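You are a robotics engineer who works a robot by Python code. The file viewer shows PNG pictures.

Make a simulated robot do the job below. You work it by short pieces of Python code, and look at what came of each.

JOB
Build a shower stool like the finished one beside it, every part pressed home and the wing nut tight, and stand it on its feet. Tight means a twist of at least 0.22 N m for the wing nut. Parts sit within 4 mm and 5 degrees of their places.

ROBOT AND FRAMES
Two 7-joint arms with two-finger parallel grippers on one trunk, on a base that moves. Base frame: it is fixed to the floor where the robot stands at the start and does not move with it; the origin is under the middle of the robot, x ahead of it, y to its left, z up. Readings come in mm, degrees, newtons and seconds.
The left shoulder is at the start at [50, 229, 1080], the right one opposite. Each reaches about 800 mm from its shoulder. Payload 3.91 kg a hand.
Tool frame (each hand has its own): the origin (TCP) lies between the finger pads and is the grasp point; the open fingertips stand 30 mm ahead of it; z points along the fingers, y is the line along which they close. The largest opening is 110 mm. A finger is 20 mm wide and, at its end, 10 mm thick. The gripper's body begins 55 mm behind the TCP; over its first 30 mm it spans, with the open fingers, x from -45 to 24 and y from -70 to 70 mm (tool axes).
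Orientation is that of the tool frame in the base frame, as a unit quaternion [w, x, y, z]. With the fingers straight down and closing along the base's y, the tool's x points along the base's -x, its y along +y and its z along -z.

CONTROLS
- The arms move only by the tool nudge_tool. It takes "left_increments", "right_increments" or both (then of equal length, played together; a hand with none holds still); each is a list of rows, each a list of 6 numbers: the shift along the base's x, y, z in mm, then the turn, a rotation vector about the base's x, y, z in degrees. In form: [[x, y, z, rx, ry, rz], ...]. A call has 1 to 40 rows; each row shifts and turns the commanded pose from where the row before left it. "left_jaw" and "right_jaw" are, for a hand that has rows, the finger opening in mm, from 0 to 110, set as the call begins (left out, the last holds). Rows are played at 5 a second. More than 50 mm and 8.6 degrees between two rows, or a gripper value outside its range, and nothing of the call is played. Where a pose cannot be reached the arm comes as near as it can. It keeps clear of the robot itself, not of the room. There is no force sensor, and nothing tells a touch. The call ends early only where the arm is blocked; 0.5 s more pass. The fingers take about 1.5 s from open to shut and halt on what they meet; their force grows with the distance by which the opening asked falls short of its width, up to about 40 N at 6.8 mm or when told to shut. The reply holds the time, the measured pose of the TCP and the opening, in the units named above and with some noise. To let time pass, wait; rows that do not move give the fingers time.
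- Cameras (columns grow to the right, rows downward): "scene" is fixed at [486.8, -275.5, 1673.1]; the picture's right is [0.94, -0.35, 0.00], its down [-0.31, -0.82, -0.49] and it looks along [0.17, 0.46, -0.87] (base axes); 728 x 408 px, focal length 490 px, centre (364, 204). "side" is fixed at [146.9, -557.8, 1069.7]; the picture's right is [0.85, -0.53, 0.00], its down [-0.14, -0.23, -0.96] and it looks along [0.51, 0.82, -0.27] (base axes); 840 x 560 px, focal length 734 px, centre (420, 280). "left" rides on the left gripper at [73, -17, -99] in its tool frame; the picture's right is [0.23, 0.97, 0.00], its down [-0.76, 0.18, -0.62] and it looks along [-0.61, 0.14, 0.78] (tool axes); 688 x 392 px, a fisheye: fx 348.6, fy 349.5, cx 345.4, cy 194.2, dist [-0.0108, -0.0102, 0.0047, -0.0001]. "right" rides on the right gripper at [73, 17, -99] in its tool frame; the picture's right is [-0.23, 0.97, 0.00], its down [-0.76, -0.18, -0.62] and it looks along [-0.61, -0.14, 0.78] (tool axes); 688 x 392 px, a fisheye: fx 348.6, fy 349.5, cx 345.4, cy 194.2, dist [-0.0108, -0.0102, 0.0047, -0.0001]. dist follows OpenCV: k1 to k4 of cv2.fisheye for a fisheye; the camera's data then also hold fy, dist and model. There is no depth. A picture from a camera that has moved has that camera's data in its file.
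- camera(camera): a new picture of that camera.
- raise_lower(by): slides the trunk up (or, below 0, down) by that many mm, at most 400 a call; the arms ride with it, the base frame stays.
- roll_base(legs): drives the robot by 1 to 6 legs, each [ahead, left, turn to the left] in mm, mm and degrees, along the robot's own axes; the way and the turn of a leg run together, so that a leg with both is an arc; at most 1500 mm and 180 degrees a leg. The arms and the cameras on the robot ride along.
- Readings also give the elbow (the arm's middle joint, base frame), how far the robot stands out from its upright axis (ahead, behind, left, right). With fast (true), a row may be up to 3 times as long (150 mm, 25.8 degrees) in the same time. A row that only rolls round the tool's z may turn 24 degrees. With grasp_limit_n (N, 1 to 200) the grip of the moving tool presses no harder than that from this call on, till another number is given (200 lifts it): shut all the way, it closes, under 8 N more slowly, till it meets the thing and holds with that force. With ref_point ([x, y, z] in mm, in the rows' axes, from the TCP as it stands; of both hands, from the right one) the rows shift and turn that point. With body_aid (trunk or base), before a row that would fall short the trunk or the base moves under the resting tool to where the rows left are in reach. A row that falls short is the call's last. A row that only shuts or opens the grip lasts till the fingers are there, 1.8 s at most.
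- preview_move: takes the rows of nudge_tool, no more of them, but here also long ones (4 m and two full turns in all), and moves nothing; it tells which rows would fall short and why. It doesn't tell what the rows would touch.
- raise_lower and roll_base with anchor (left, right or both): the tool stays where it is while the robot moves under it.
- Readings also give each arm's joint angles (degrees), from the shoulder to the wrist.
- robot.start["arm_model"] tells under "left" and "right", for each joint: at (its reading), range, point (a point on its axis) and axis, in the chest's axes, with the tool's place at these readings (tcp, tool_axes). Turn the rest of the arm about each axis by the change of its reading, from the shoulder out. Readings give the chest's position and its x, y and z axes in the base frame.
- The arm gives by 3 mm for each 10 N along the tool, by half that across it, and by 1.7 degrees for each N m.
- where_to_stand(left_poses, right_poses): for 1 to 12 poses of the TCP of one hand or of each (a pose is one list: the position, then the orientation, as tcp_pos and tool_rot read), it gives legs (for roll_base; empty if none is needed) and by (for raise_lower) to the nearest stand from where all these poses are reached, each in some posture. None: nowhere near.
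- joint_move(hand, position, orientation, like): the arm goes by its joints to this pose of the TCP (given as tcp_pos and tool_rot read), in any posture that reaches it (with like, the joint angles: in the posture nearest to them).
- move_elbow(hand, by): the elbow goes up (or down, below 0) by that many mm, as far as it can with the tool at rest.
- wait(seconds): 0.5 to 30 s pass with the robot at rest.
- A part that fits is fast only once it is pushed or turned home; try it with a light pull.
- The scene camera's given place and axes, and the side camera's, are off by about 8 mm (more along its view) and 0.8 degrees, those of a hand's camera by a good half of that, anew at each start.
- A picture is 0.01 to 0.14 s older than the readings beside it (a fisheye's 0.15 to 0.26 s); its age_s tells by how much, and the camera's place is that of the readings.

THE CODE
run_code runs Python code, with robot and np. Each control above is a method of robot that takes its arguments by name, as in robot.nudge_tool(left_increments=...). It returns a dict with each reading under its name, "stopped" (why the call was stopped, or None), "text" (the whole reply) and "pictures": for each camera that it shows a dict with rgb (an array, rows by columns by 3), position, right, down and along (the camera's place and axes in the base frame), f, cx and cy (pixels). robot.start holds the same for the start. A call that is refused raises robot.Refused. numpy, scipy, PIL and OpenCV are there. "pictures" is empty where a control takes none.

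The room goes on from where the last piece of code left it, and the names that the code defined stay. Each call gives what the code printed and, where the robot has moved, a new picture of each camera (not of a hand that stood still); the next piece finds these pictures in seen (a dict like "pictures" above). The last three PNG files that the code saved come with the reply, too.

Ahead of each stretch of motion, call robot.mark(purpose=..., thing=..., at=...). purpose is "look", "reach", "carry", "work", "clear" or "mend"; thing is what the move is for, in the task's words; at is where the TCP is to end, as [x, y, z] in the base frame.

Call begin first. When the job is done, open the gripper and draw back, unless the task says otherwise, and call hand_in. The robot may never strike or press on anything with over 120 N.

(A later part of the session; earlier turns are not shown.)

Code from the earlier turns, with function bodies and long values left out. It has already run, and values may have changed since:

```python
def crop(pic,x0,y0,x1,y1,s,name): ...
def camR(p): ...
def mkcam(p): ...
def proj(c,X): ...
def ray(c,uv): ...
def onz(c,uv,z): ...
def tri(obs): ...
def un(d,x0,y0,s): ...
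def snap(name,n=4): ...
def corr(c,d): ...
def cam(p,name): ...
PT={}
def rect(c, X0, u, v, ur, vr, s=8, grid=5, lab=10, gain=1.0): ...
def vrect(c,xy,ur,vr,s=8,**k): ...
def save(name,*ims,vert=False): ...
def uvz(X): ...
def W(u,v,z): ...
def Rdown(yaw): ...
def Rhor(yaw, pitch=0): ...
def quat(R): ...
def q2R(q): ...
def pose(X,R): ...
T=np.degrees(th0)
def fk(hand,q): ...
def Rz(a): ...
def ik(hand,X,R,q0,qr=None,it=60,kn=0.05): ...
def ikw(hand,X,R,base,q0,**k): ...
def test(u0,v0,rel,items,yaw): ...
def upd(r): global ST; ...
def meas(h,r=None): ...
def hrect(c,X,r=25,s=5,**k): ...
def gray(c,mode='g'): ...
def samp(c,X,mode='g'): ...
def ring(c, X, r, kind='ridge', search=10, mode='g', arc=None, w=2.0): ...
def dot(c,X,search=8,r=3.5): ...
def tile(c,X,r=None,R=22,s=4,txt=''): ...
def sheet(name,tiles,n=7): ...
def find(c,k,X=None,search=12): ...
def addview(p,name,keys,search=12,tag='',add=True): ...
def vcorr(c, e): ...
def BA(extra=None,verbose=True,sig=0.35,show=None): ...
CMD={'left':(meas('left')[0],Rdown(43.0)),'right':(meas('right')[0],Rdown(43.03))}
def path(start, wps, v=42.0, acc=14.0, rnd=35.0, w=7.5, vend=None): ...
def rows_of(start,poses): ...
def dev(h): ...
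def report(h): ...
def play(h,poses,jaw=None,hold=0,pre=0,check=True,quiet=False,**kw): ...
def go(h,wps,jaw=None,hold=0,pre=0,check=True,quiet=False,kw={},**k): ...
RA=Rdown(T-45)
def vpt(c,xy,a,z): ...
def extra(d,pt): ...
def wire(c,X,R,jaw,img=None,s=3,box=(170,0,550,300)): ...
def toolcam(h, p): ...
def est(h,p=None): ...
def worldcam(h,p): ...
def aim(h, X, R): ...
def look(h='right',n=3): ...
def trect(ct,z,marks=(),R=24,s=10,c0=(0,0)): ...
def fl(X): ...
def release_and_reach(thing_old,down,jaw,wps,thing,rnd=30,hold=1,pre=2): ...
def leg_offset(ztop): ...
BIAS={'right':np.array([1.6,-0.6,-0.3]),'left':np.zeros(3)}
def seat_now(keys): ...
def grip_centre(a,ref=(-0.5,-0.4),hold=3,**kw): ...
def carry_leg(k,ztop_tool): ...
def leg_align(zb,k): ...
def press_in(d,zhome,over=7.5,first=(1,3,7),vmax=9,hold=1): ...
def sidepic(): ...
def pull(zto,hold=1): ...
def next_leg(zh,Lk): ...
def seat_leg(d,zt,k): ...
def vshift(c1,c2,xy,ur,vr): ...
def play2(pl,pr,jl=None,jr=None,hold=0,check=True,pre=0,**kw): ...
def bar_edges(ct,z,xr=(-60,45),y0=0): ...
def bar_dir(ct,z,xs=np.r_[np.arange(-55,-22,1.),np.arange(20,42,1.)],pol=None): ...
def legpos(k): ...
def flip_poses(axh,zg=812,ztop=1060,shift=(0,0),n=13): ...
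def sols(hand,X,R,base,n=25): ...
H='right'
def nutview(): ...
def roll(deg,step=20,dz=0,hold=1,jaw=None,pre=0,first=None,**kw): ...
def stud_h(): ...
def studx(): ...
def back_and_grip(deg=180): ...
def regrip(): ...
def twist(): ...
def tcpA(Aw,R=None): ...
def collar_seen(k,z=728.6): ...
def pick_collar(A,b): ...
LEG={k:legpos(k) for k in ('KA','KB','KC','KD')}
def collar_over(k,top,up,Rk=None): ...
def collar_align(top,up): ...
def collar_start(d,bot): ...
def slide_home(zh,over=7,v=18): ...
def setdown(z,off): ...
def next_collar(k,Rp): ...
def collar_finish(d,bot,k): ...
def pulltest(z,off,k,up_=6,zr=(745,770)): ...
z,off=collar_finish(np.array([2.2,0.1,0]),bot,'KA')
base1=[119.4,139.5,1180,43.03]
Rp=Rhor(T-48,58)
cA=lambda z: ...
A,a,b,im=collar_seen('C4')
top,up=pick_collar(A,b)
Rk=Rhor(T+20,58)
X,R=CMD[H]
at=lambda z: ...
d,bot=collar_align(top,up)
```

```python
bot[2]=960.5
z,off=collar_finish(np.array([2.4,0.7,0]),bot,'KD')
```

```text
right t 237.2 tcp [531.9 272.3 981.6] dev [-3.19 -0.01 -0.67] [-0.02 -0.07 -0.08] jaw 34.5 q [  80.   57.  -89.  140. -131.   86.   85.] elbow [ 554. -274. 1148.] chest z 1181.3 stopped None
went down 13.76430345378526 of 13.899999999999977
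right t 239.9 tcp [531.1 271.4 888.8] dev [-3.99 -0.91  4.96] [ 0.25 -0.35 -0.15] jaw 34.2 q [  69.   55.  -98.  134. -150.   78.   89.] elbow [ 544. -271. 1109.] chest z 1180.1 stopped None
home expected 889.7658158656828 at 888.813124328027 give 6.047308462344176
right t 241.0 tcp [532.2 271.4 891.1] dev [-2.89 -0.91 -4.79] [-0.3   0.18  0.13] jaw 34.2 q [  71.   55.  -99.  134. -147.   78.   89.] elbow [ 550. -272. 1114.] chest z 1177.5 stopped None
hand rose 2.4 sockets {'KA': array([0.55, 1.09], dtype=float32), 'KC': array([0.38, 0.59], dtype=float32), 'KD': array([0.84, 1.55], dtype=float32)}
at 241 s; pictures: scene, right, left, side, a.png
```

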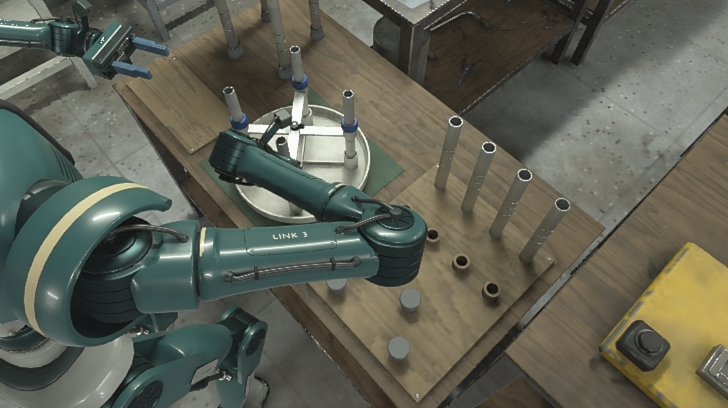

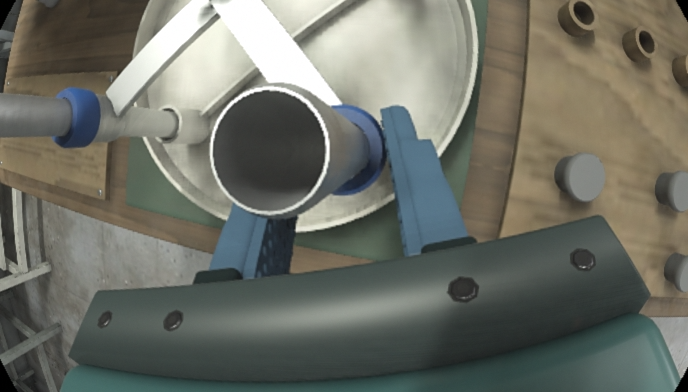

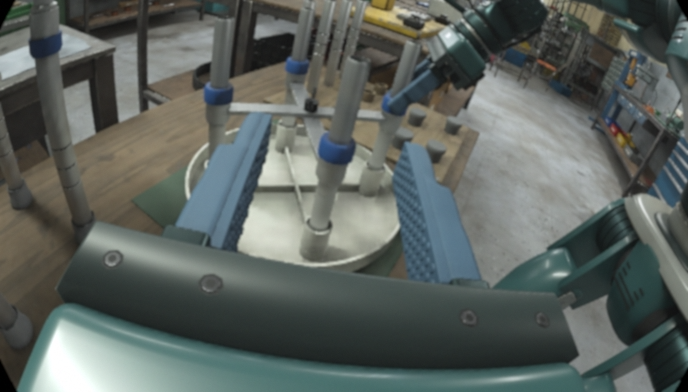

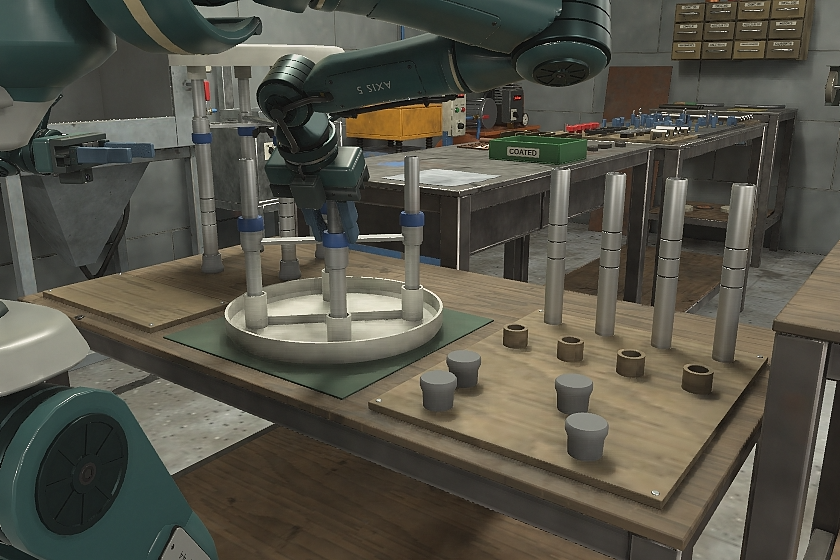

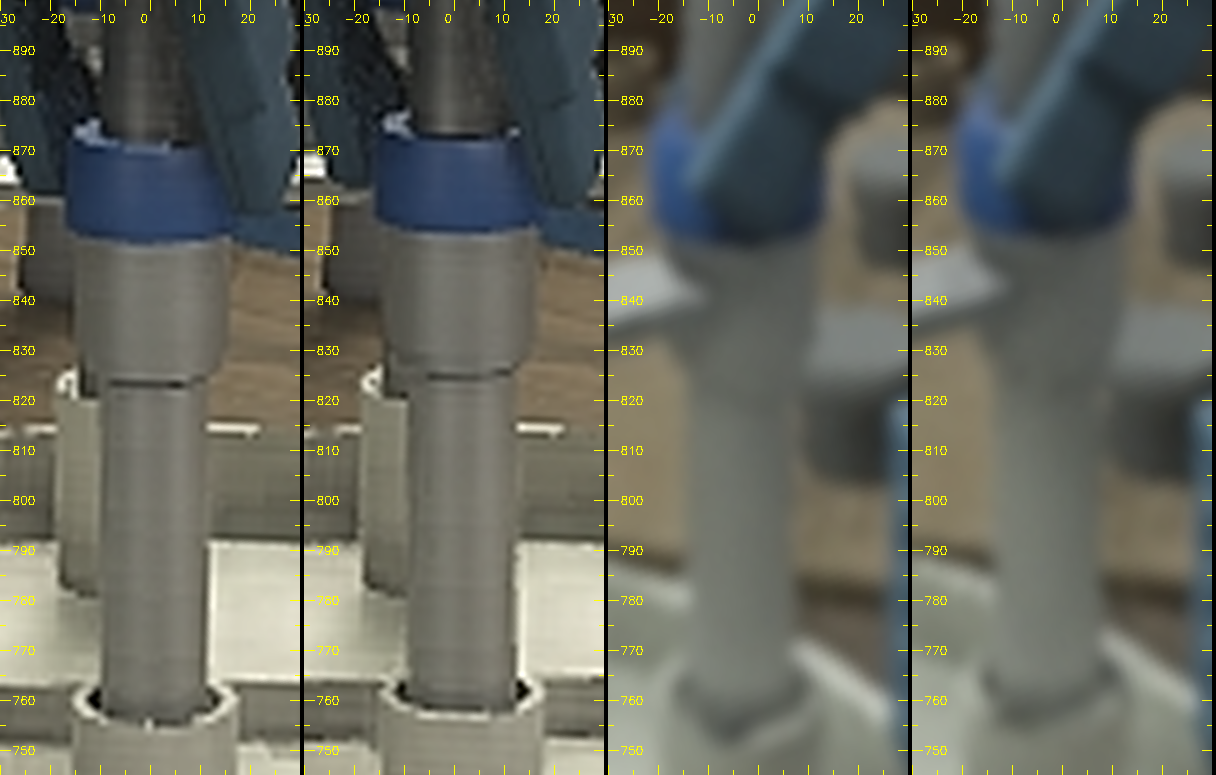

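```python
def best(hand,X,R,base,q0,ez=None):
    # solution with the elbow near the height that the robot has tended to choose
    q,e,er,p=ikw(hand,X,R,base,q0,it=50)
    ez=base[2]-35 if ez is None else ez
    for _ in range(12):
        x,Rc,pp,a=fk(hand,q); J=np.vstack([np.cross(a,x-pp).T/300,a.T]); n=np.linalg.svd(J)[2][-1]
        dz=fk(hand,q+n)[2][3,2]-pp[3,2]
        if abs(dz)<.05: break
        q2,e2,er2,p2=ikw(hand,X,R,base,q+n*np.clip((ez-p[3,2])/dz,-10,10),it=6)
        if e2>max(e,.5)+.1: break
        q,e,er,p=q2,e2,er2,p2
    return q,e,er,p
def show(stand,zt,items):
    base=[*W(stand[0],stand[1],zt),T+stand[2]]; print(stand,zt,'shoulder',np.round(uvz(W(stand[0],stand[1],0)+Rz(T+stand[2])@[50,-229,0])))
    for nm,X,R in items:
        q,e,er,p=best('right',X,R,base,[85,70,-100,90,-100,70,-60]); print('  %-5s'%nm,np.round(q),'err %.1f %.1f'%(e,er),'elbow',np.round(uvz(p[3])))
its=[(k,np.r_[PT[k][:2],916],RA) for k in ('T1','T4')]+[('t'+k,np.r_[LEG[k][:2],1175],RA) for k in ('KB','KA','KD')]+[(k,np.r_[PT[k][:2],745],RA) for k in ('F1','F2','F3','F4')]
for st,zt in (((165,-15,38),1220),((165,-15,38),1180),((165,-35,44),1220)): show(st,zt,its)
r=robot.where_to_stand(right_poses=[pose(X,R) for n_,X,R in its]); print(r['text'])
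```

```text
(165, -15, 38) 1220 shoulder [ 345. -165.    0.]
  T1    [ 78.  62. -94.  60. -87.  75. -99.] err 0.0 0.0 elbow [ 634. -274. 1185.]
  T4    [  64.   78.  -83.   42.  -80.   74. -134.] err 0.0 0.0 elbow [ 591. -352. 1185.]
  tKB   [  95.   12.  -62.   38. -111.  112.  -74.] err 0.0 0.0 elbow [ 615.  -15. 1259.]
  tKA   [101.  22. -80.  82. -81. 106. -35.] err 0.0 0.0 elbow [ 633.  -64. 1281.]
  tKD   [103.  52. -78. 113. -73. 107. -33.] err 0.0 0.0 elbow [ 646. -224. 1271.]
  F1    [  75.   69. -133.  107. -122.   39.  -41.] err 0.0 0.0 elbow [ 613. -315. 1174.]
  F2    [  69.   71. -134.  118. -140.   43.  -24.] err 0.0 0.0 elbow [ 604. -329. 1165.]
  F3    [ -24.   87.  -36.  102. -114.   34.  -72.] err 0.0 0.0 elbow [ 539. -406. 1189.]
  F4    [  59.   96. -134.  110. -137.   23.  -52.] err 0.0 0.0 elbow [ 518. -423. 1217.]
(165, -15, 38) 1180 shoulder [ 345. -165.    0.]
  T1    [ 76.  64. -82.  62. -93.  83. -98.] err 0.0 0.0 elbow [ 630. -283. 1145.]
  T4    [  54.   80.  -58.   46.  -92.   83. -132.] err 0.0 0.0 elbow [ 583. -362. 1145.]
  tKB   [ 102.    8.  -63.   29. -110.  114.  -78.] err 0.0 0.0 elbow [ 599.   -0. 1251.]
  tKA   [109.  21. -84.  78. -75. 106. -37.] err 0.0 0.0 elbow [ 623.  -64. 1277.]
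  tKD   [114.  50. -84. 109. -67. 108. -34.] err 0.0 0.0 elbow [ 638. -224. 1267.]
  F1    [  75.   76. -125.  114. -120.   47.  -46.] err 0.0 0.0 elbow [ 595. -347. 1145.]
  F2    [  74.   78. -132.  125. -136.   49.  -30.] err 0.0 0.0 elbow [ 588. -356. 1144.]
  F3    [  81.   97. -134.  109. -112.   40.  -75.] err 0.0 0.0 elbow [ 518. -423. 1170.]
  F4    [  75.  110. -138.  117. -125.   34.  -73.] err 0.1 0.0 elbow [ 455. -455. 1190.]
(165, -35, 44) 1220 shoulder [ 360. -165.    0.]
  T1    [ 73.  70. -89.  65. -89.  75. -96.] err 0.0 0.0 elbow [ 643. -288. 1185.]
  T4    [   7.   84.  -23.   50.  -84.   74. -130.] err 0.0 0.0 elbow [ 591. -370. 1185.]
  tKB   [  97.   21.  -69.   44. -103.  111.  -69.] err 0.0 0.0 elbow [ 636.  -28. 1262.]
  tKA   [102.  27. -80.  84. -81. 106. -32.] err 0.0 0.0 elbow [ 647.  -62. 1280.]
  tKD   [103.  57. -77. 115. -73. 108. -29.] err 0.0 0.0 elbow [ 662. -219. 1266.]
  F1    [  73.   73. -133.  110. -126.   39.  -35.] err 0.0 0.0 elbow [ 631. -311. 1177.]
  F2    [  66.   74. -133.  120. -144.   42.  -17.] err 0.0 0.0 elbow [ 625. -318. 1167.]
  F3    [  68.   92. -134.  104. -118.   27.  -62.] err 0.0 0.0 elbow [ 574. -390. 1206.]
  F4    [  55.   97. -136.  112. -152.   20.  -33.] err 0.0 0.0 elbow [ 554. -408. 1223.]
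legs: None
by: None
at 241 s; pictures: scene, side
```

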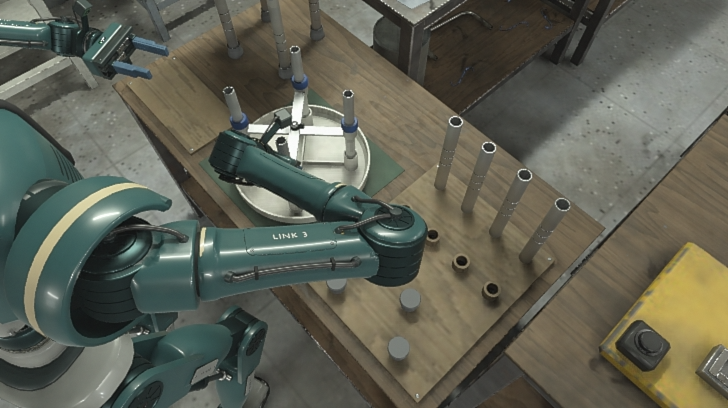

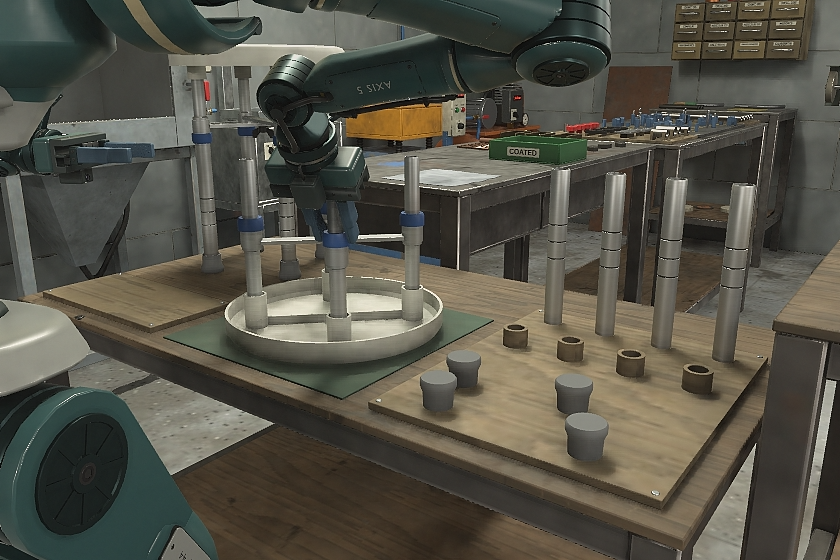

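```python
setdown(z,off)
X,R=CMD[H]
robot.mark(purpose='clear',thing='collar',at=fl(np.r_[X[:2],1045]))
go(H,[(np.r_[X[:2],1005],R)],jaw=50,pre=2)
dv={h:CMD[h][0]-est(h)[0] for h in CMD}
r=upd(robot.raise_lower(by=42)); print(r['chest position'],r['right_tcp_pos'],r['left_tcp_pos'],r['stopped'])
robot.mark(purpose='reach',thing='lower tube',at=fl(np.r_[PT['T1'][:2],916]))
r=upd(robot.roll_base(legs=[[-48,-88,16.6]])); print(r['text'])
print(uvz([*r['chest position'][:2],0]))
for h in CMD: print(h,est(h)[0],uvz(est(h)[0]))
```

```text
right t 244.0 tcp [ 533.1  271.7 1004.4] dev [-1.99 -0.61 -0.6 ] [-0.26  0.08  0.12] jaw 50.5 q [  85.   57.  -87.  140. -125.   88.   84.] elbow [ 553. -278. 1162.] chest z 1178.2 stopped None
[119.6, 140.8, 1220.6] [533.2, 271.4, 1045.8] [343.3, 568.8, 1001.3] None
time_s: 246.8
left_tcp_pos: [247.2, 523.6, 1002.4]
left_tool_rot: [0.141, 0.692, -0.144, 0.693]
left_gripper_width: 55.6
left_joint angles: [68.5, 59.3, -101.3, 90.6, 11.6, 53.8, -127.6]
left_elbow: [-157.3, 476.4, 1154.6]
right_tcp_pos: [514.6, 292.7, 1045.8]
right_tool_rot: [-0.134, 0.837, 0.472, 0.24]
right_gripper_width: 50.5
right_joint angles: [84.6, 57.2, -87.4, 140.2, -125.2, 87.7, 84.3]
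right_elbow: [689.8, 9.8, 1205.0]
trunk travel left (down, up): [-441.0, 62.0]
robot x, y, heading: [157.7, 48.4, 60.3]
stands out: [505.0, 295.0, 550.0, 538.0]
chest position: [158.2, 47.7, 1220.9]
chest axes: [[0.501, 0.8654, 0.0001], [-0.8654, 0.501, 0.0003], [0.0002, -0.0002, 1.0]]
[164.58 -14.67   0.  ]
left [ 247.19  522.88 1002.01] [ 424.19  393.15 1002.01]
right [ 514.13  292.8  1046.11] [ 586.2    80.19 1046.11]
at 247 s; pictures: scene, right, left, side
```

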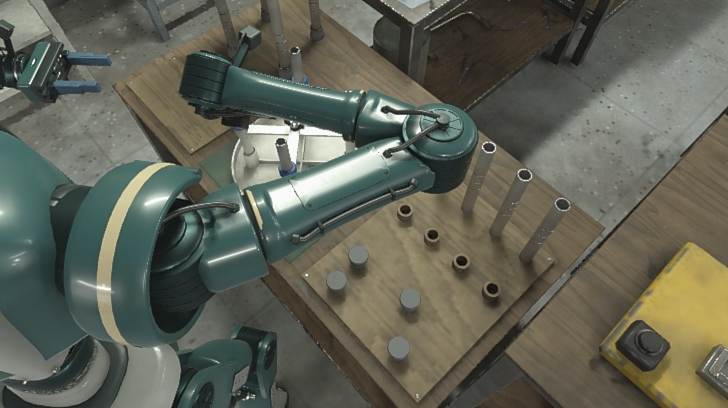

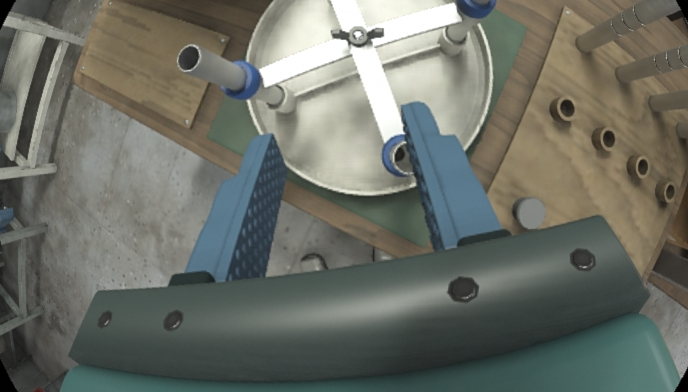

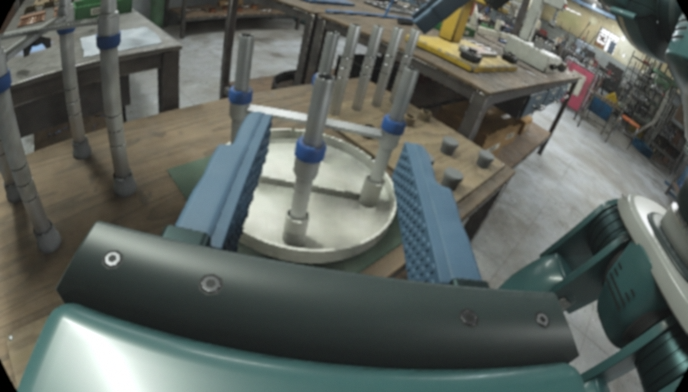

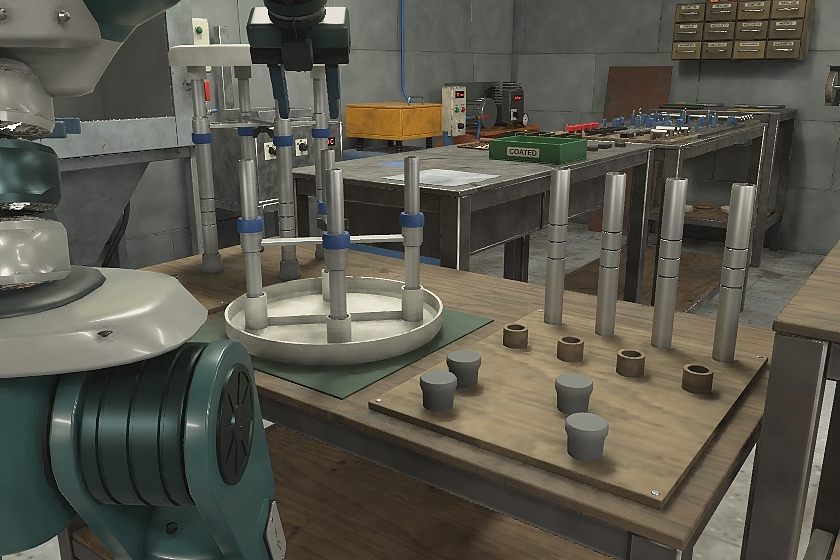

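```python
hd=np.degrees(np.arctan2(0.8654,0.501)); print(hd)
for h in CMD: CMD[h]=(est(h)[0],Rz(hd-43.03)@CMD[h][1]); print(h,dev(h))
BIAS[H]=np.zeros(3)
def tube_seen():
    p,c,Xe,Re=look(H); ct=toolcam(H,p); a=ring(ct,[0,0,Xe[2]-940.3],12.2,'ridge',8,w=.7); print('top in tool',a)
    save('c.png',trect(ct,a[0][2],[(a[0],a[1],(255,0,0))],R=24,s=8)); return a
Tk=PT['T1']
robot.mark(purpose='reach',thing='lower tube',at=fl(np.r_[Tk[:2],916]))
go(H,[(np.r_[Tk[:2],1025],RA),(np.r_[Tk[:2],917],RA)],rnd=40,jaw=50,hold=1)
a=tube_seen()
```

```text
59.93246112135428
left (array([0.01, 0.72, 0.39]), array([ 0.22, -0.13, -0.03]))
right (array([ 0.47, -0.1 , -0.31]), array([-0.13, -0.07,  0.03]))
right t 251.0 tcp [862.9 214.  917.1] dev [-0.23 -1.14  0.1 ] [0.02 0.11 0.17] jaw 50.5 q [  78.   62.  -94.   59.  -87.   75. -100.] elbow [ 630. -275. 1183.] chest z 1219.0 stopped None
est [863.17 214.39 916.95] tilt [-0.05  0.14  0.12]
top in tool (array([  1.31,   1.58, -23.35]), np.float64(12.019741581622618), np.float64(0.008231591591195908), np.float64(1.0))
at 251 s; pictures: scene, right, side, c.png
```

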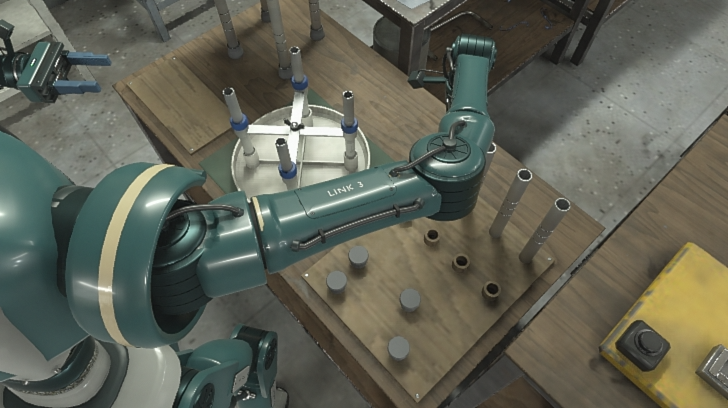

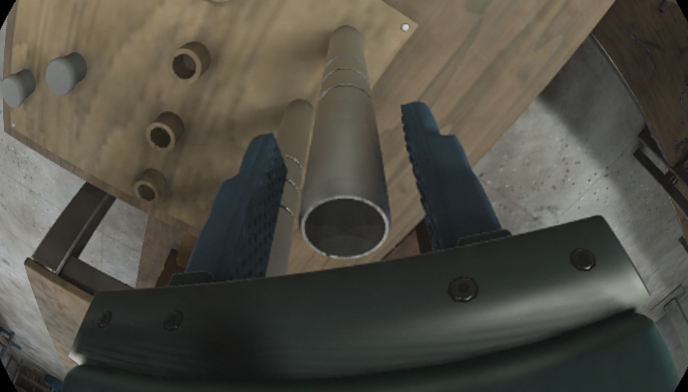

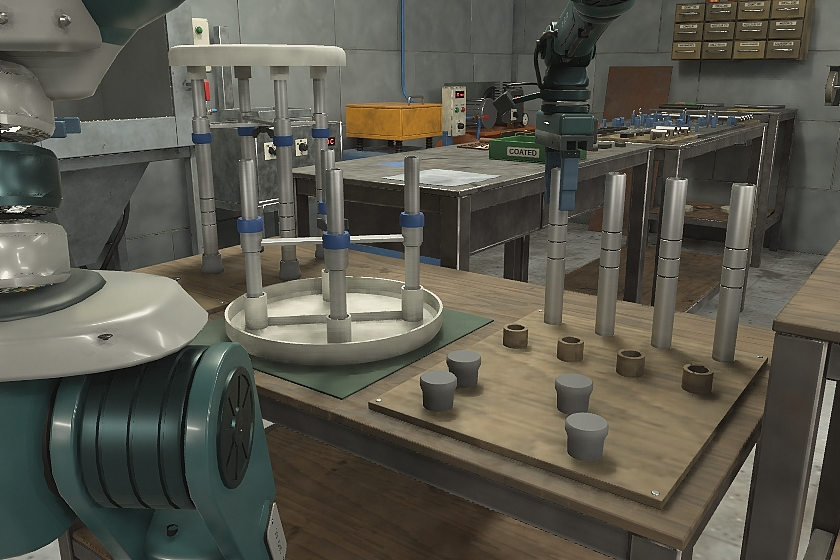

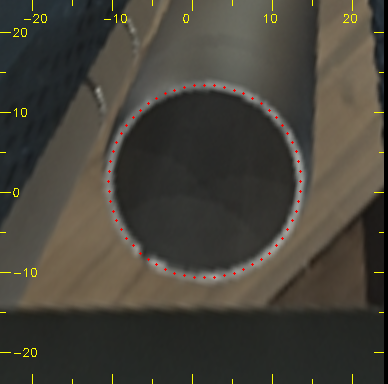

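```python
cc=cam(snap('scene',4),'scene')
for k in LEG:
    x=ring(cc,np.r_[LEG[k][:2],954.3],9.6,'ridge',5,w=2.); print(k,LEG[k][:2],x); LEG[k]=np.r_[x[0][:2],0]
def tube_align(zb,k):
    p,c,Xe,Re=look(H); ct=toolcam(H,p)
    a=ring(ct,[0,-0.3,zb],13.1,'up',0,arc=(-60,85),w=1.2); a2=ring(ct,[0,-0.3,zb],13.1,'down',0,arc=(-60,85),w=1.2); print('tube end',a,a2)
    g=Re.T@(np.r_[LEG[k][:2],954.6]-Xe); print('leg expected in tool',g)
    cs=sidepic(); cl=worldcam('left',snap('left',4))[0]
    save('a.png',trect(ct,zb,[],s=12,R=22),vrect(cs,LEG[k],(-26,26),(930,995),8),vrect(cl,LEG[k],(-26,26),(930,995),8))
    return ct,cs,cl,Xe,Re
def carry_tube(k,zt,via=()):
    X,R=CMD[H]; K=LEG[k]+BIAS[H]; zb=230+zt
    robot.mark(purpose='carry',thing='lower tube',at=fl(np.r_[LEG[k][:2],873.5+zb]))
    go(H,[(np.r_[X[:2],1184],RA)]+[(x,RA) for x in via]+[(np.r_[K[:2],1184],RA),(np.r_[K[:2],954.6+zb+8],RA)],rnd=[110]+[60]*len(via)+[12],hold=2)
    return tube_align(zb,k)
grip_centre(a); zt=a[0][2]; assert 24<ST['right_gripper_width']<28
ct,cs,cl,Xe,Re=carry_tube('KB',zt)
```

```text
KA [476.22 431.09] (array([477.6 , 431.63, 954.3 ]), np.float64(9.875634759887507), np.float64(0.296619093167549), np.float64(0.9583333333333334))
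KB [629.09 491.38] (array([630.23, 493.18, 954.3 ]), np.float64(9.576825141760475), np.float64(0.3035840089512245), np.float64(1.0))
KC [689.38 338.51] (array([691.15, 340.19, 954.3 ]), np.float64(9.189965092042605), np.float64(0.2030395147617856), np.float64(0.9861111111111112))
KD [538.01 279.02] (array([538.79, 279.84, 954.3 ]), np.float64(9.572403186518624), np.float64(0.2996647913811472), np.float64(0.8611111111111112))
right t 251.9 tcp [863.7 218.3 917.6] dev [1.45 0.62 0.6 ] [0.   0.   0.17] jaw 26.6 q [  78.   62.  -94.   59.  -87.   75. -100.] elbow [ 631. -272. 1184.] chest z 1219.0 stopped None
right t 256.1 tcp [ 631.8  495.  1170.1] dev [1.57 1.82 0.85] [0.05 0.22 0.06] jaw 26.6 q [102.  14. -85.  36. -89. 104. -74.] elbow [ 614.  -22. 1286.] chest z 1220.1 stopped None
est [ 631.73  494.19 1170.52] tilt [-0.04  0.18  0.1 ]
tube end (array([  2.84,   0.02, 206.65]), np.float64(11.695600740804363), np.float64(0.17028135145000967), np.float64(0.6206896551724138)) (array([ -0.69,  -0.71, 206.65]), np.float64(13.102558725227595), np.float64(0.09655837649417354), np.float64(0.5172413793103449))
leg expected in tool [  0.42  -1.11 215.92]
at 256 s; pictures: scene, right, left, side, a.png
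```

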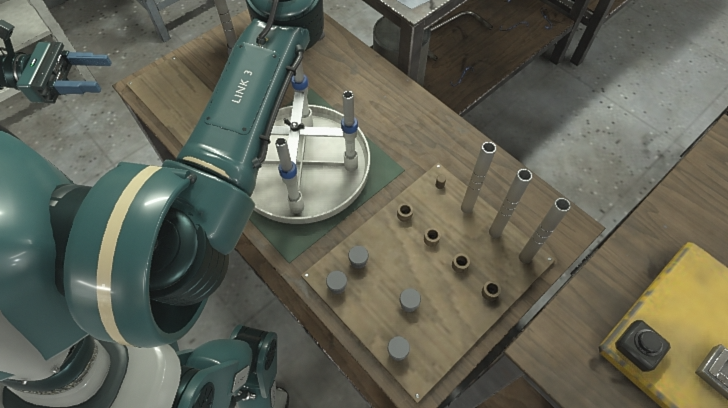

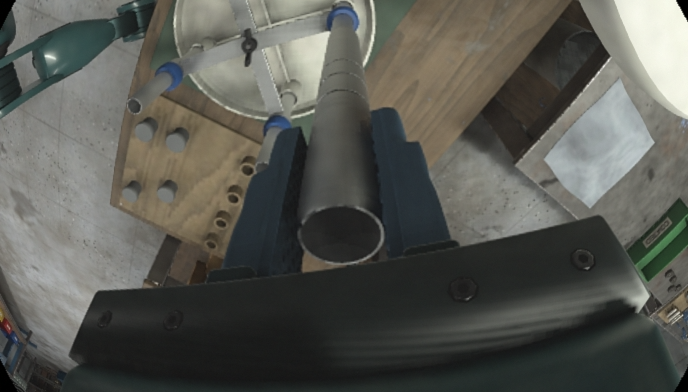

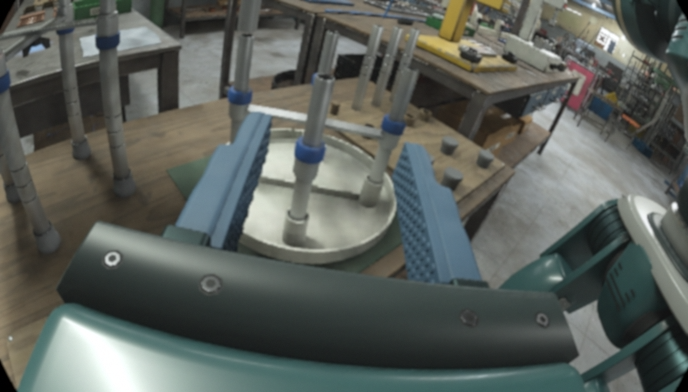

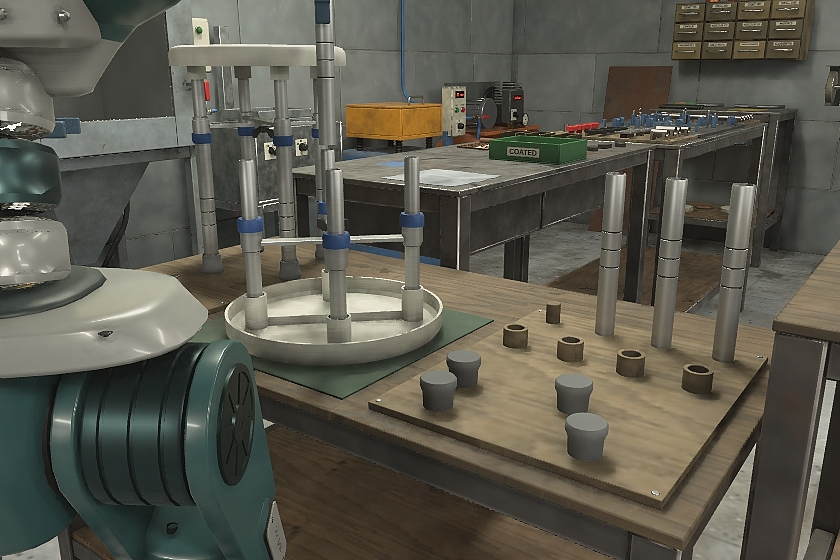

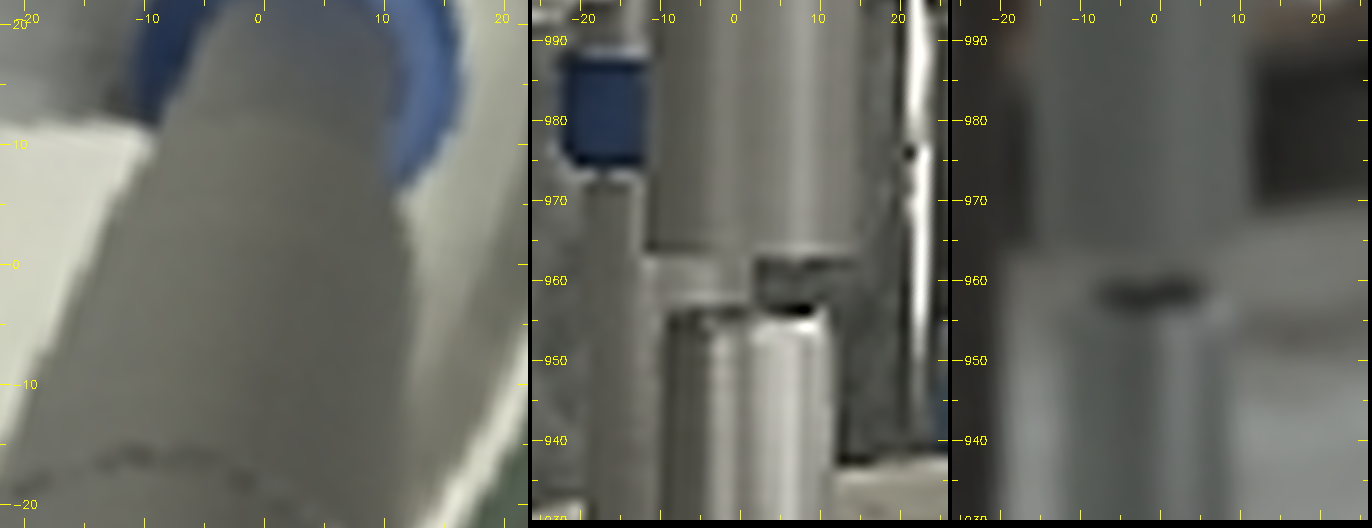

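```python
def tube_start(d,gap):
    X,R=CMD[H]; X1=X+d; z0=est(H)[0][2]; tot=gap+9
    play(H,[(X1-[0,0,q],R) for q in (1,gap*.55,gap,gap+3,gap+6,tot)],hold=1)
    dz=z0-est(H)[0][2]; print('went down',dz,'of',tot); return dz>tot-3
ok=tube_start(np.array([-0.9,-0.5,0]),8.5)
cl=worldcam('left',snap('left',3))[0]
save('a.png',vrect(sidepic(),LEG['KB'],(-26,26),(920,985),8),vrect(cl,LEG['KB'],(-26,26),(920,985),8))
```

```text
right t 257.6 tcp [ 631.5  493.4 1151.9] dev [2.17 0.72 0.15] [-0.07  0.25  0.06] jaw 26.6 q [100.  15. -85.  39. -89. 103. -72.] elbow [ 619.  -27. 1278.] chest z 1220.1 stopped None
went down 18.37754375642271 of 17.5
at 258 s; pictures: scene, right, side, a.png
```

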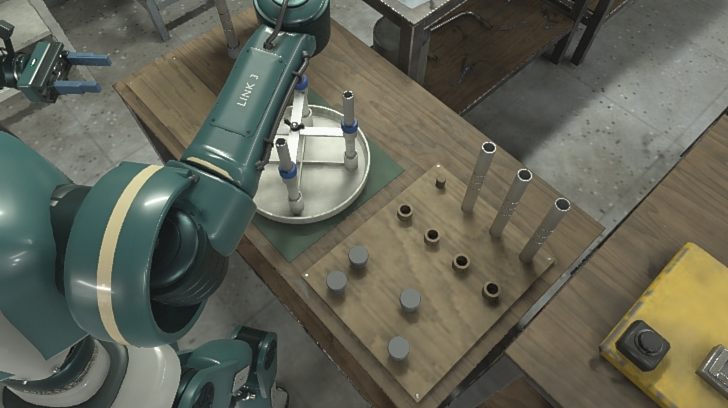

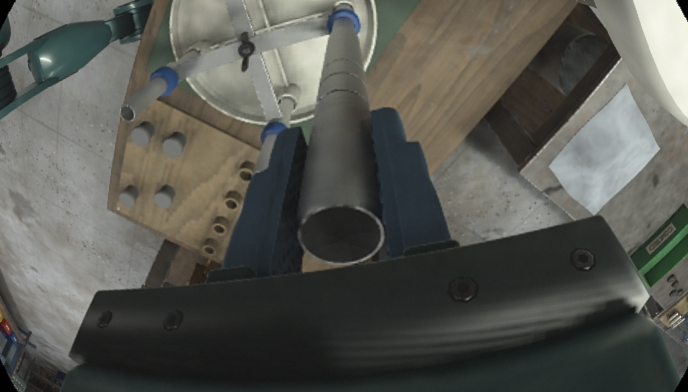

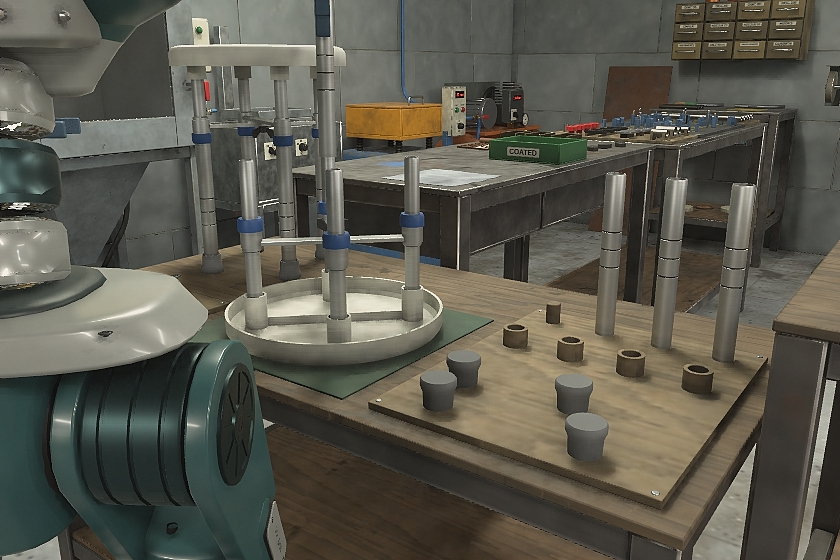

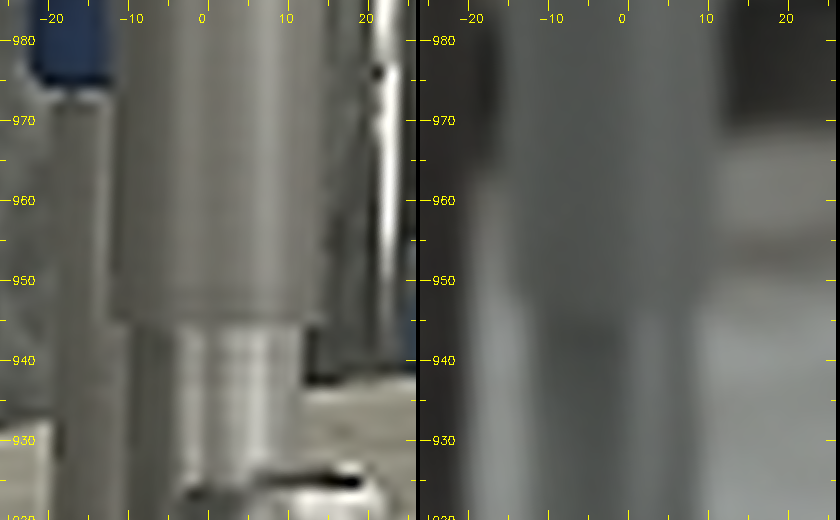

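```python
print(CMD, est('right'), LEG, {k:PT[k] for k in PT})
```

```text
{'left': (array([ 247.19,  522.88, 1002.01]), array([[ 0.  , -0.39,  0.92],
       [ 0.  , -0.92, -0.39],
       [ 1.  ,  0.  ,  0.  ]])), 'right': (array([ 629.33,  492.68, 1151.75]), array([[-0.92,  0.39,  0.  ],
       [ 0.39,  0.92,  0.  ],
       [ 0.  ,  0.  , -1.  ]]))} (array([ 631.64,  493.48, 1152.14]), array([[-0.92,  0.39, -0.  ],
       [ 0.39,  0.92, -0.  ],
       [ 0.  , -0.  , -1.  ]])) {'KA': array([477.6 , 431.63,   0.  ]), 'KB': array([630.23, 493.18,   0.  ]), 'KC': array([691.15, 340.19,   0.  ]), 'KD': array([538.79, 279.84,   0.  ])} {'T1': array([863.13, 215.14, 940.3 ]), 'T2': array([893.74, 139.5 , 940.32]), 'T3': array([924.33,  63.14, 940.29]), 'T4': array([954.06, -12.93, 940.29]), 'L1': array([756.2 , 172.71, 939.57]), 'L2': array([787.32,  97.08, 939.6 ]), 'L3': array([817.25,  20.9 , 939.59]), 'L4': array([847.53, -55.44, 939.52]), 'C1': array([702.67, 117.26, 728.95]), 'C2': array([764.19,  -5.83, 728.91]), 'C3': array([793.22, -74.64, 728.95]), 'C4': array([714.73, -87.81, 728.78]), 'F1': array([621.59, 106.42, 743.88]), 'F2': array([561.02,  70.32, 743.87]), 'F3': array([683.7 , -17.55, 743.8 ]), 'F4': array([625.58, -96.79, 743.93]), 'N': array([583.7 ,   3.86, 721.69]), 'S1': array([509.37, 115.65, 711.27]), 'S2': array([ 627.45, -184.19,  711.31]), 'S3': array([1001.08,  -35.6 ,  711.29]), 'S4': array([882.18, 263.29, 711.36]), 'KA': array([474.51, 430.53, 760.89]), 'KB': array([627.05, 490.83, 760.91]), 'KC': array([687.36, 338.29, 760.92]), 'KD': array([534.84, 277.96, 760.84]), 'H1': array([370.52, 558.25, 735.  ]), 'H2': array([285.23, 773.85, 735.1 ]), 'HH': array([327.66, 666.25, 726.39]), 'B1': array([433.1 , 585.86, 735.05]), 'Q1': array([348.38, 522.07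, 711.19]), 'Q2': array([240.9 , 793.06, 711.3 ]), 'M1': array([355.16, 481.09, 702.98]), 'M2': array([483.49, 158.24, 703.05]), 'M3': array([806.97, 286.62, 703.03]), 'B2': array([340.45, 798.73, 735.13]), 'Q3': array([470.73, 570.82, 711.33])}
at 258 s; pictures: none, as the robot has not moved
```

```python
robot.mark(purpose='work',thing='lower tube',at=[630.2,493.2,1080])
z,off=slide_home(1080,over=7.5)
```

```text
right t 260.1 tcp [ 627.9  493.  1081. ] dev [-1.43  0.32  8.9 ] [-0.05 -0.22 -0.05] jaw 26.6 q [ 94.  18. -86.  46. -91.  96. -69.] elbow [ 627.  -37. 1241.] chest z 1221.3 stopped None
home expected 1080 at 1080.608953866337 give 8.10895386633706
at 260 s; pictures: scene, right, side
```

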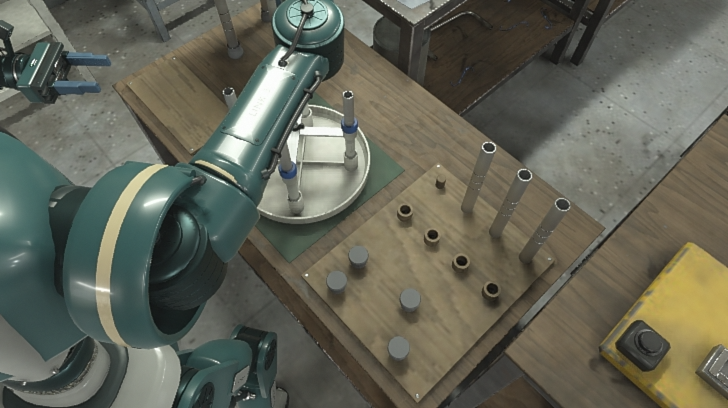

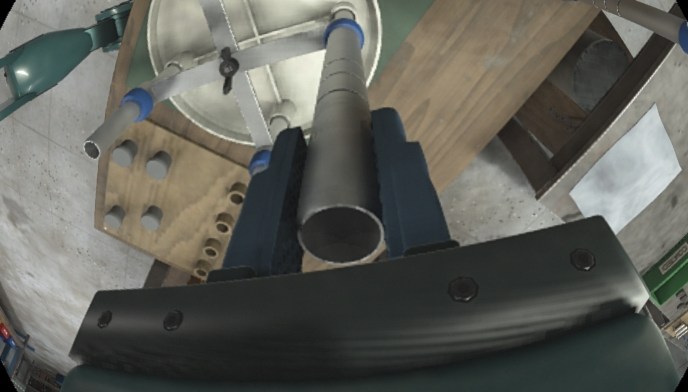

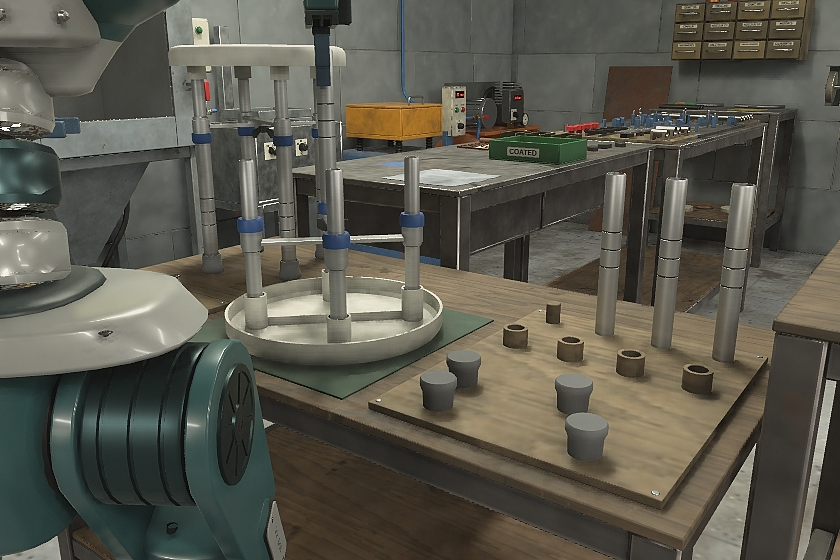

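```python
c1,c2,l1,l2=pulltest(z,off,'KB')
save('a.png',vrect(l1,LEG['KB'],(-30,30),(815,900),6),vrect(l2,LEG['KB'],(-30,30),(815,900),6))
S=W(847,402,0)
save('b.png',vrect(c2,S,(-40,40),(695,1130),2),vrect(c2,LEG['KB'],(-40,40),(695,1130),2),vrect(c2,PT['T2'],(-40,40),(695,1130),2))
```

```text
right t 260.9 tcp [ 629.7  494.9 1081.4] dev [ 0.37  2.22 -4.81] [-0.11  0.02  0.06] jaw 26.6 q [ 94.  18. -86.  46. -91.  96. -69.] elbow [ 632.  -40. 1242.] chest z 1220.0 stopped None
hand rose 0.5 sockets {'KA': array([0.38, 0.25], dtype=float32), 'KC': array([0.48, 0.09], dtype=float32), 'KD': array([0.11, 0.17], dtype=float32)}
at 261 s; pictures: scene, left, side, a.png, b.png
```

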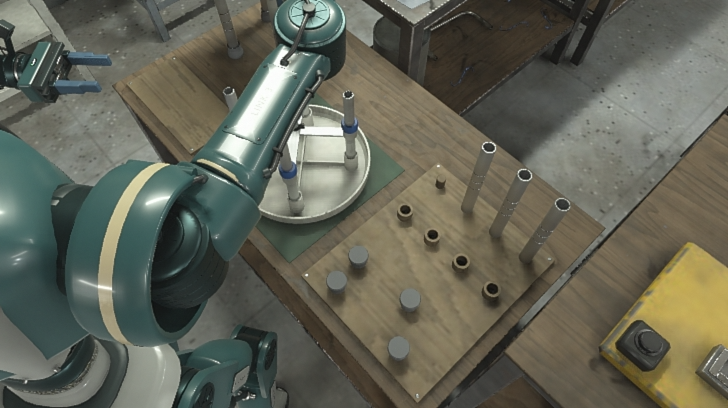

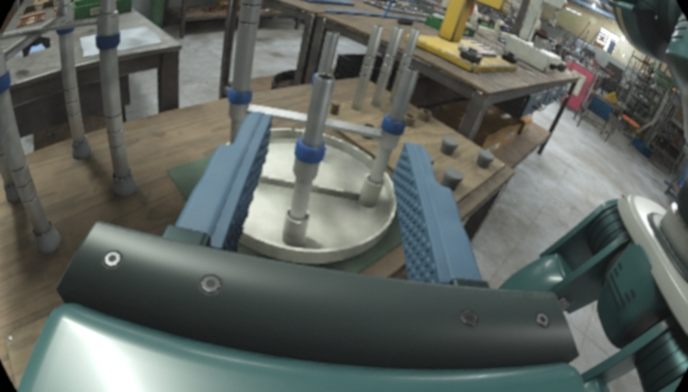

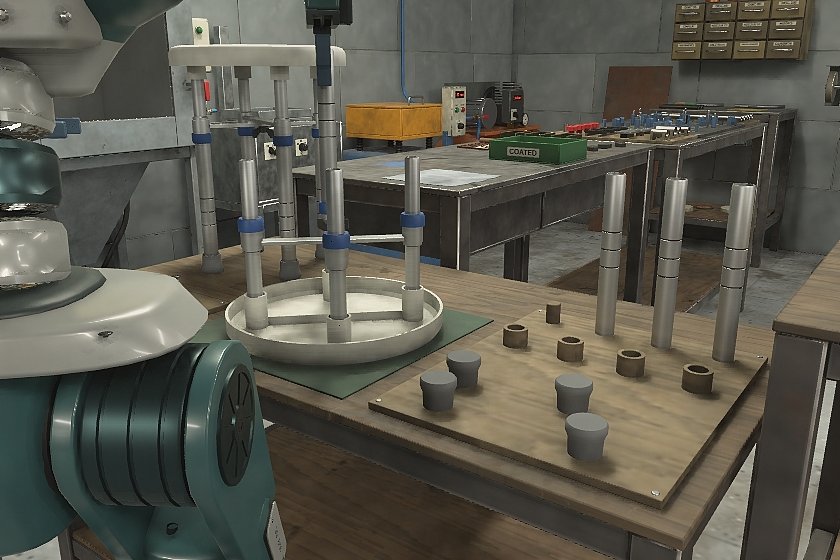

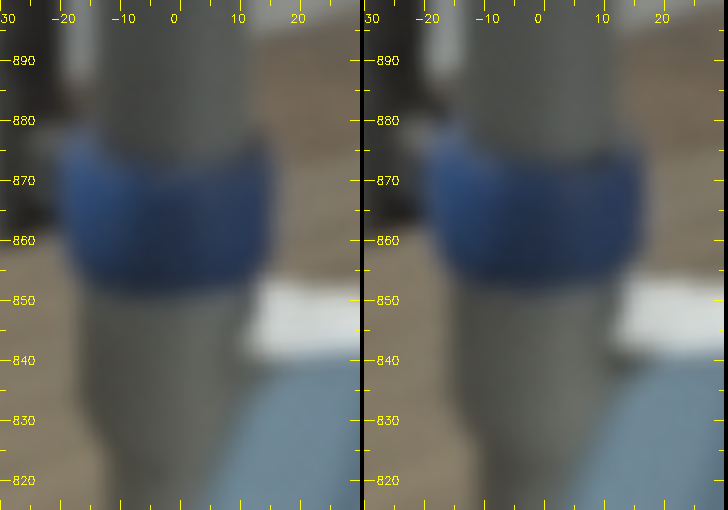

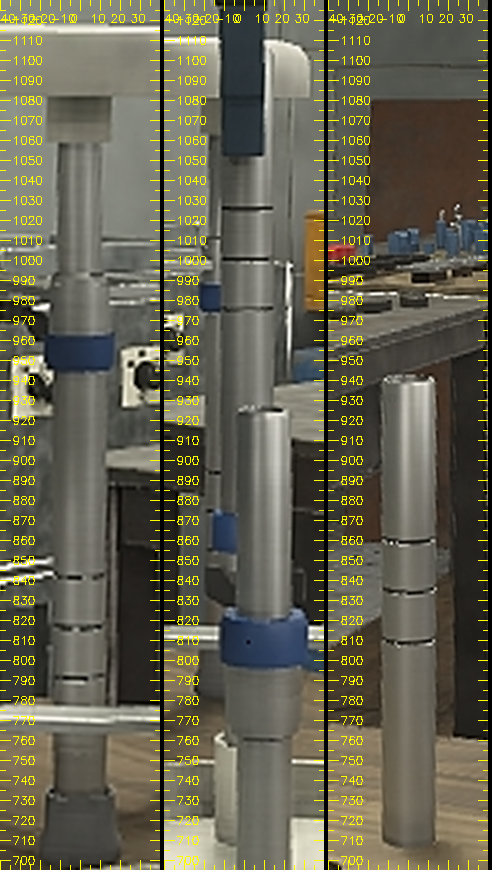

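```python
setdown(z,off)
X,R=CMD[H]; P=PT['T2']
robot.mark(purpose='reach',thing='lower tube',at=fl(np.r_[P[:2],917]))
go(H,[(np.r_[X[:2],1165],RA),(np.r_[P[:2],1040],RA),(np.r_[P[:2],917],RA)],jaw=50,pre=2,hold=1,rnd=[22,55])
a=tube_seen()
```

```text
right t 266.7 tcp [893.4 139.3 915.1] dev [-0.34 -0.2  -1.9 ] [ 0.07 -0.25 -0.05] jaw 50.5 q [  75.   70.  -91.   59.  -86.   74. -108.] elbow [ 616. -315. 1189.] chest z 1221.7 stopped None
est [893.72 139.65 916.23] tilt [ 0.03 -0.26  0.01]
top in tool (array([  0.81,  -0.26, -24.07]), np.float64(12.081475553698123), np.float64(0.010388533345590645), np.float64(1.0))
at 267 s; pictures: scene, right, left, side, c.png
```

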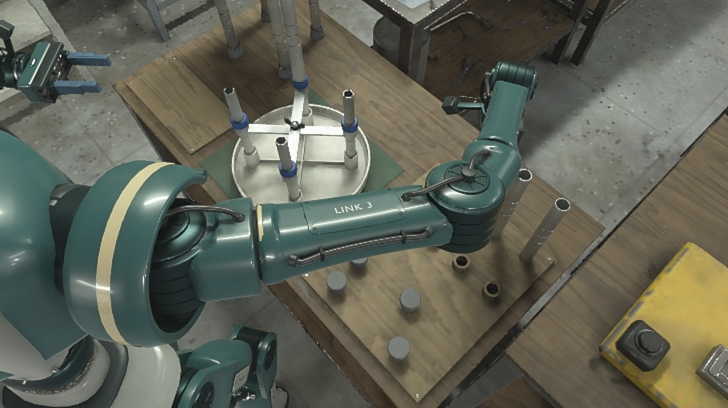

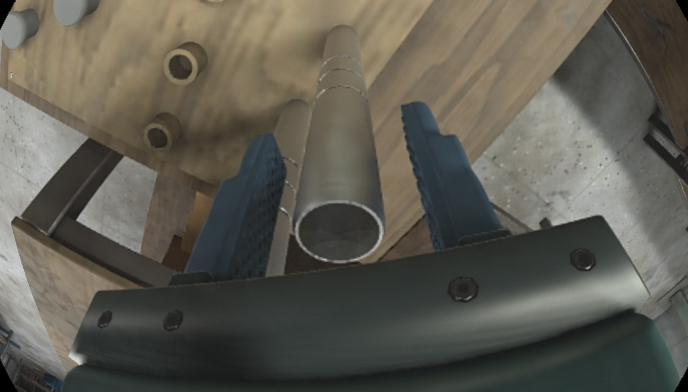

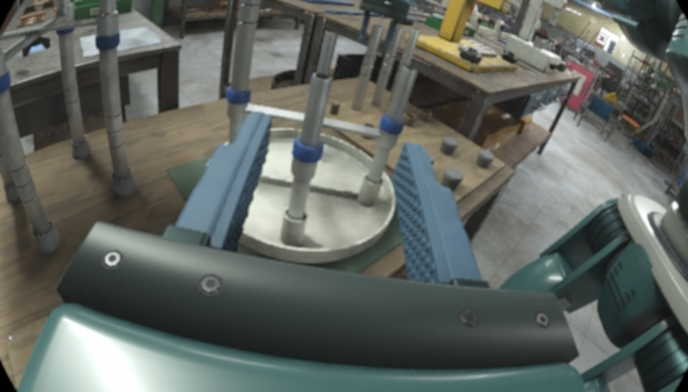

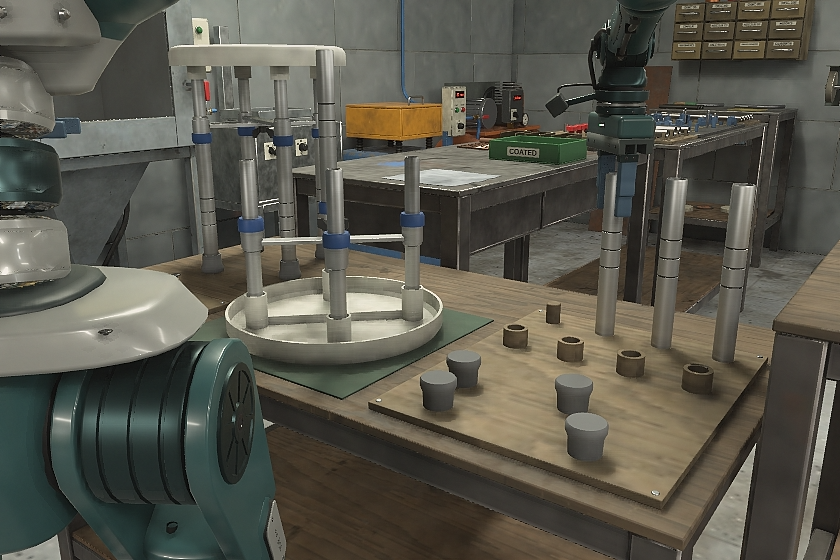

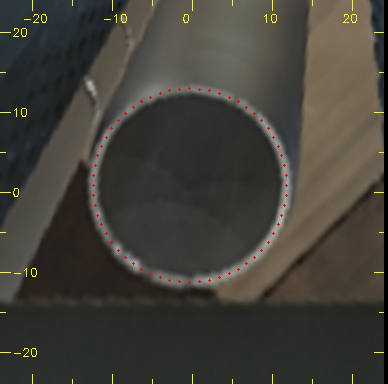

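```python
cs=sidepic(); lnow=dict(l1); lnow['rgb']=snap('left',4)['rgb']; lnow.pop('_g',None)
print('side',{q:vshift(c1,cs,LEG[q],(-22,22),(930,960)) for q in ('KA','KC','KD')})
print('left',{q:vshift(l1,lnow,LEG[q],(-22,22),(930,960)) for q in ('KA','KC','KD')})
grip_centre(a)
a=tube_seen(); zt=a[0][2]
```

```text
side {'KA': array([ 0.36, -0.08], dtype=float32), 'KC': array([0.69, 0.09], dtype=float32), 'KD': array([0.11, 0.23], dtype=float32)}
left {'KA': array([-1.41,  0.28], dtype=float32), 'KC': array([-1.11,  0.88], dtype=float32), 'KD': array([-0.46,  0.45], dtype=float32)}
right t 267.5 tcp [892.6 140.  917.1] dev [ 0.02 -0.14  0.1 ] [-0.07 -0.34 -0.05] jaw 26.7 q [  75.   70.  -91.   60.  -87.   74. -108.] elbow [ 616. -316. 1190.] chest z 1221.7 stopped None
est [892.64 140.19 916.92] tilt [-0.05 -0.38 -0.08]
top in tool (array([ -1.04,  -0.22, -23.38]), np.float64(12.100089127534511), np.float64(0.013228826049990872), np.float64(1.0))
at 268 s; pictures: scene, right, side, c.png
```

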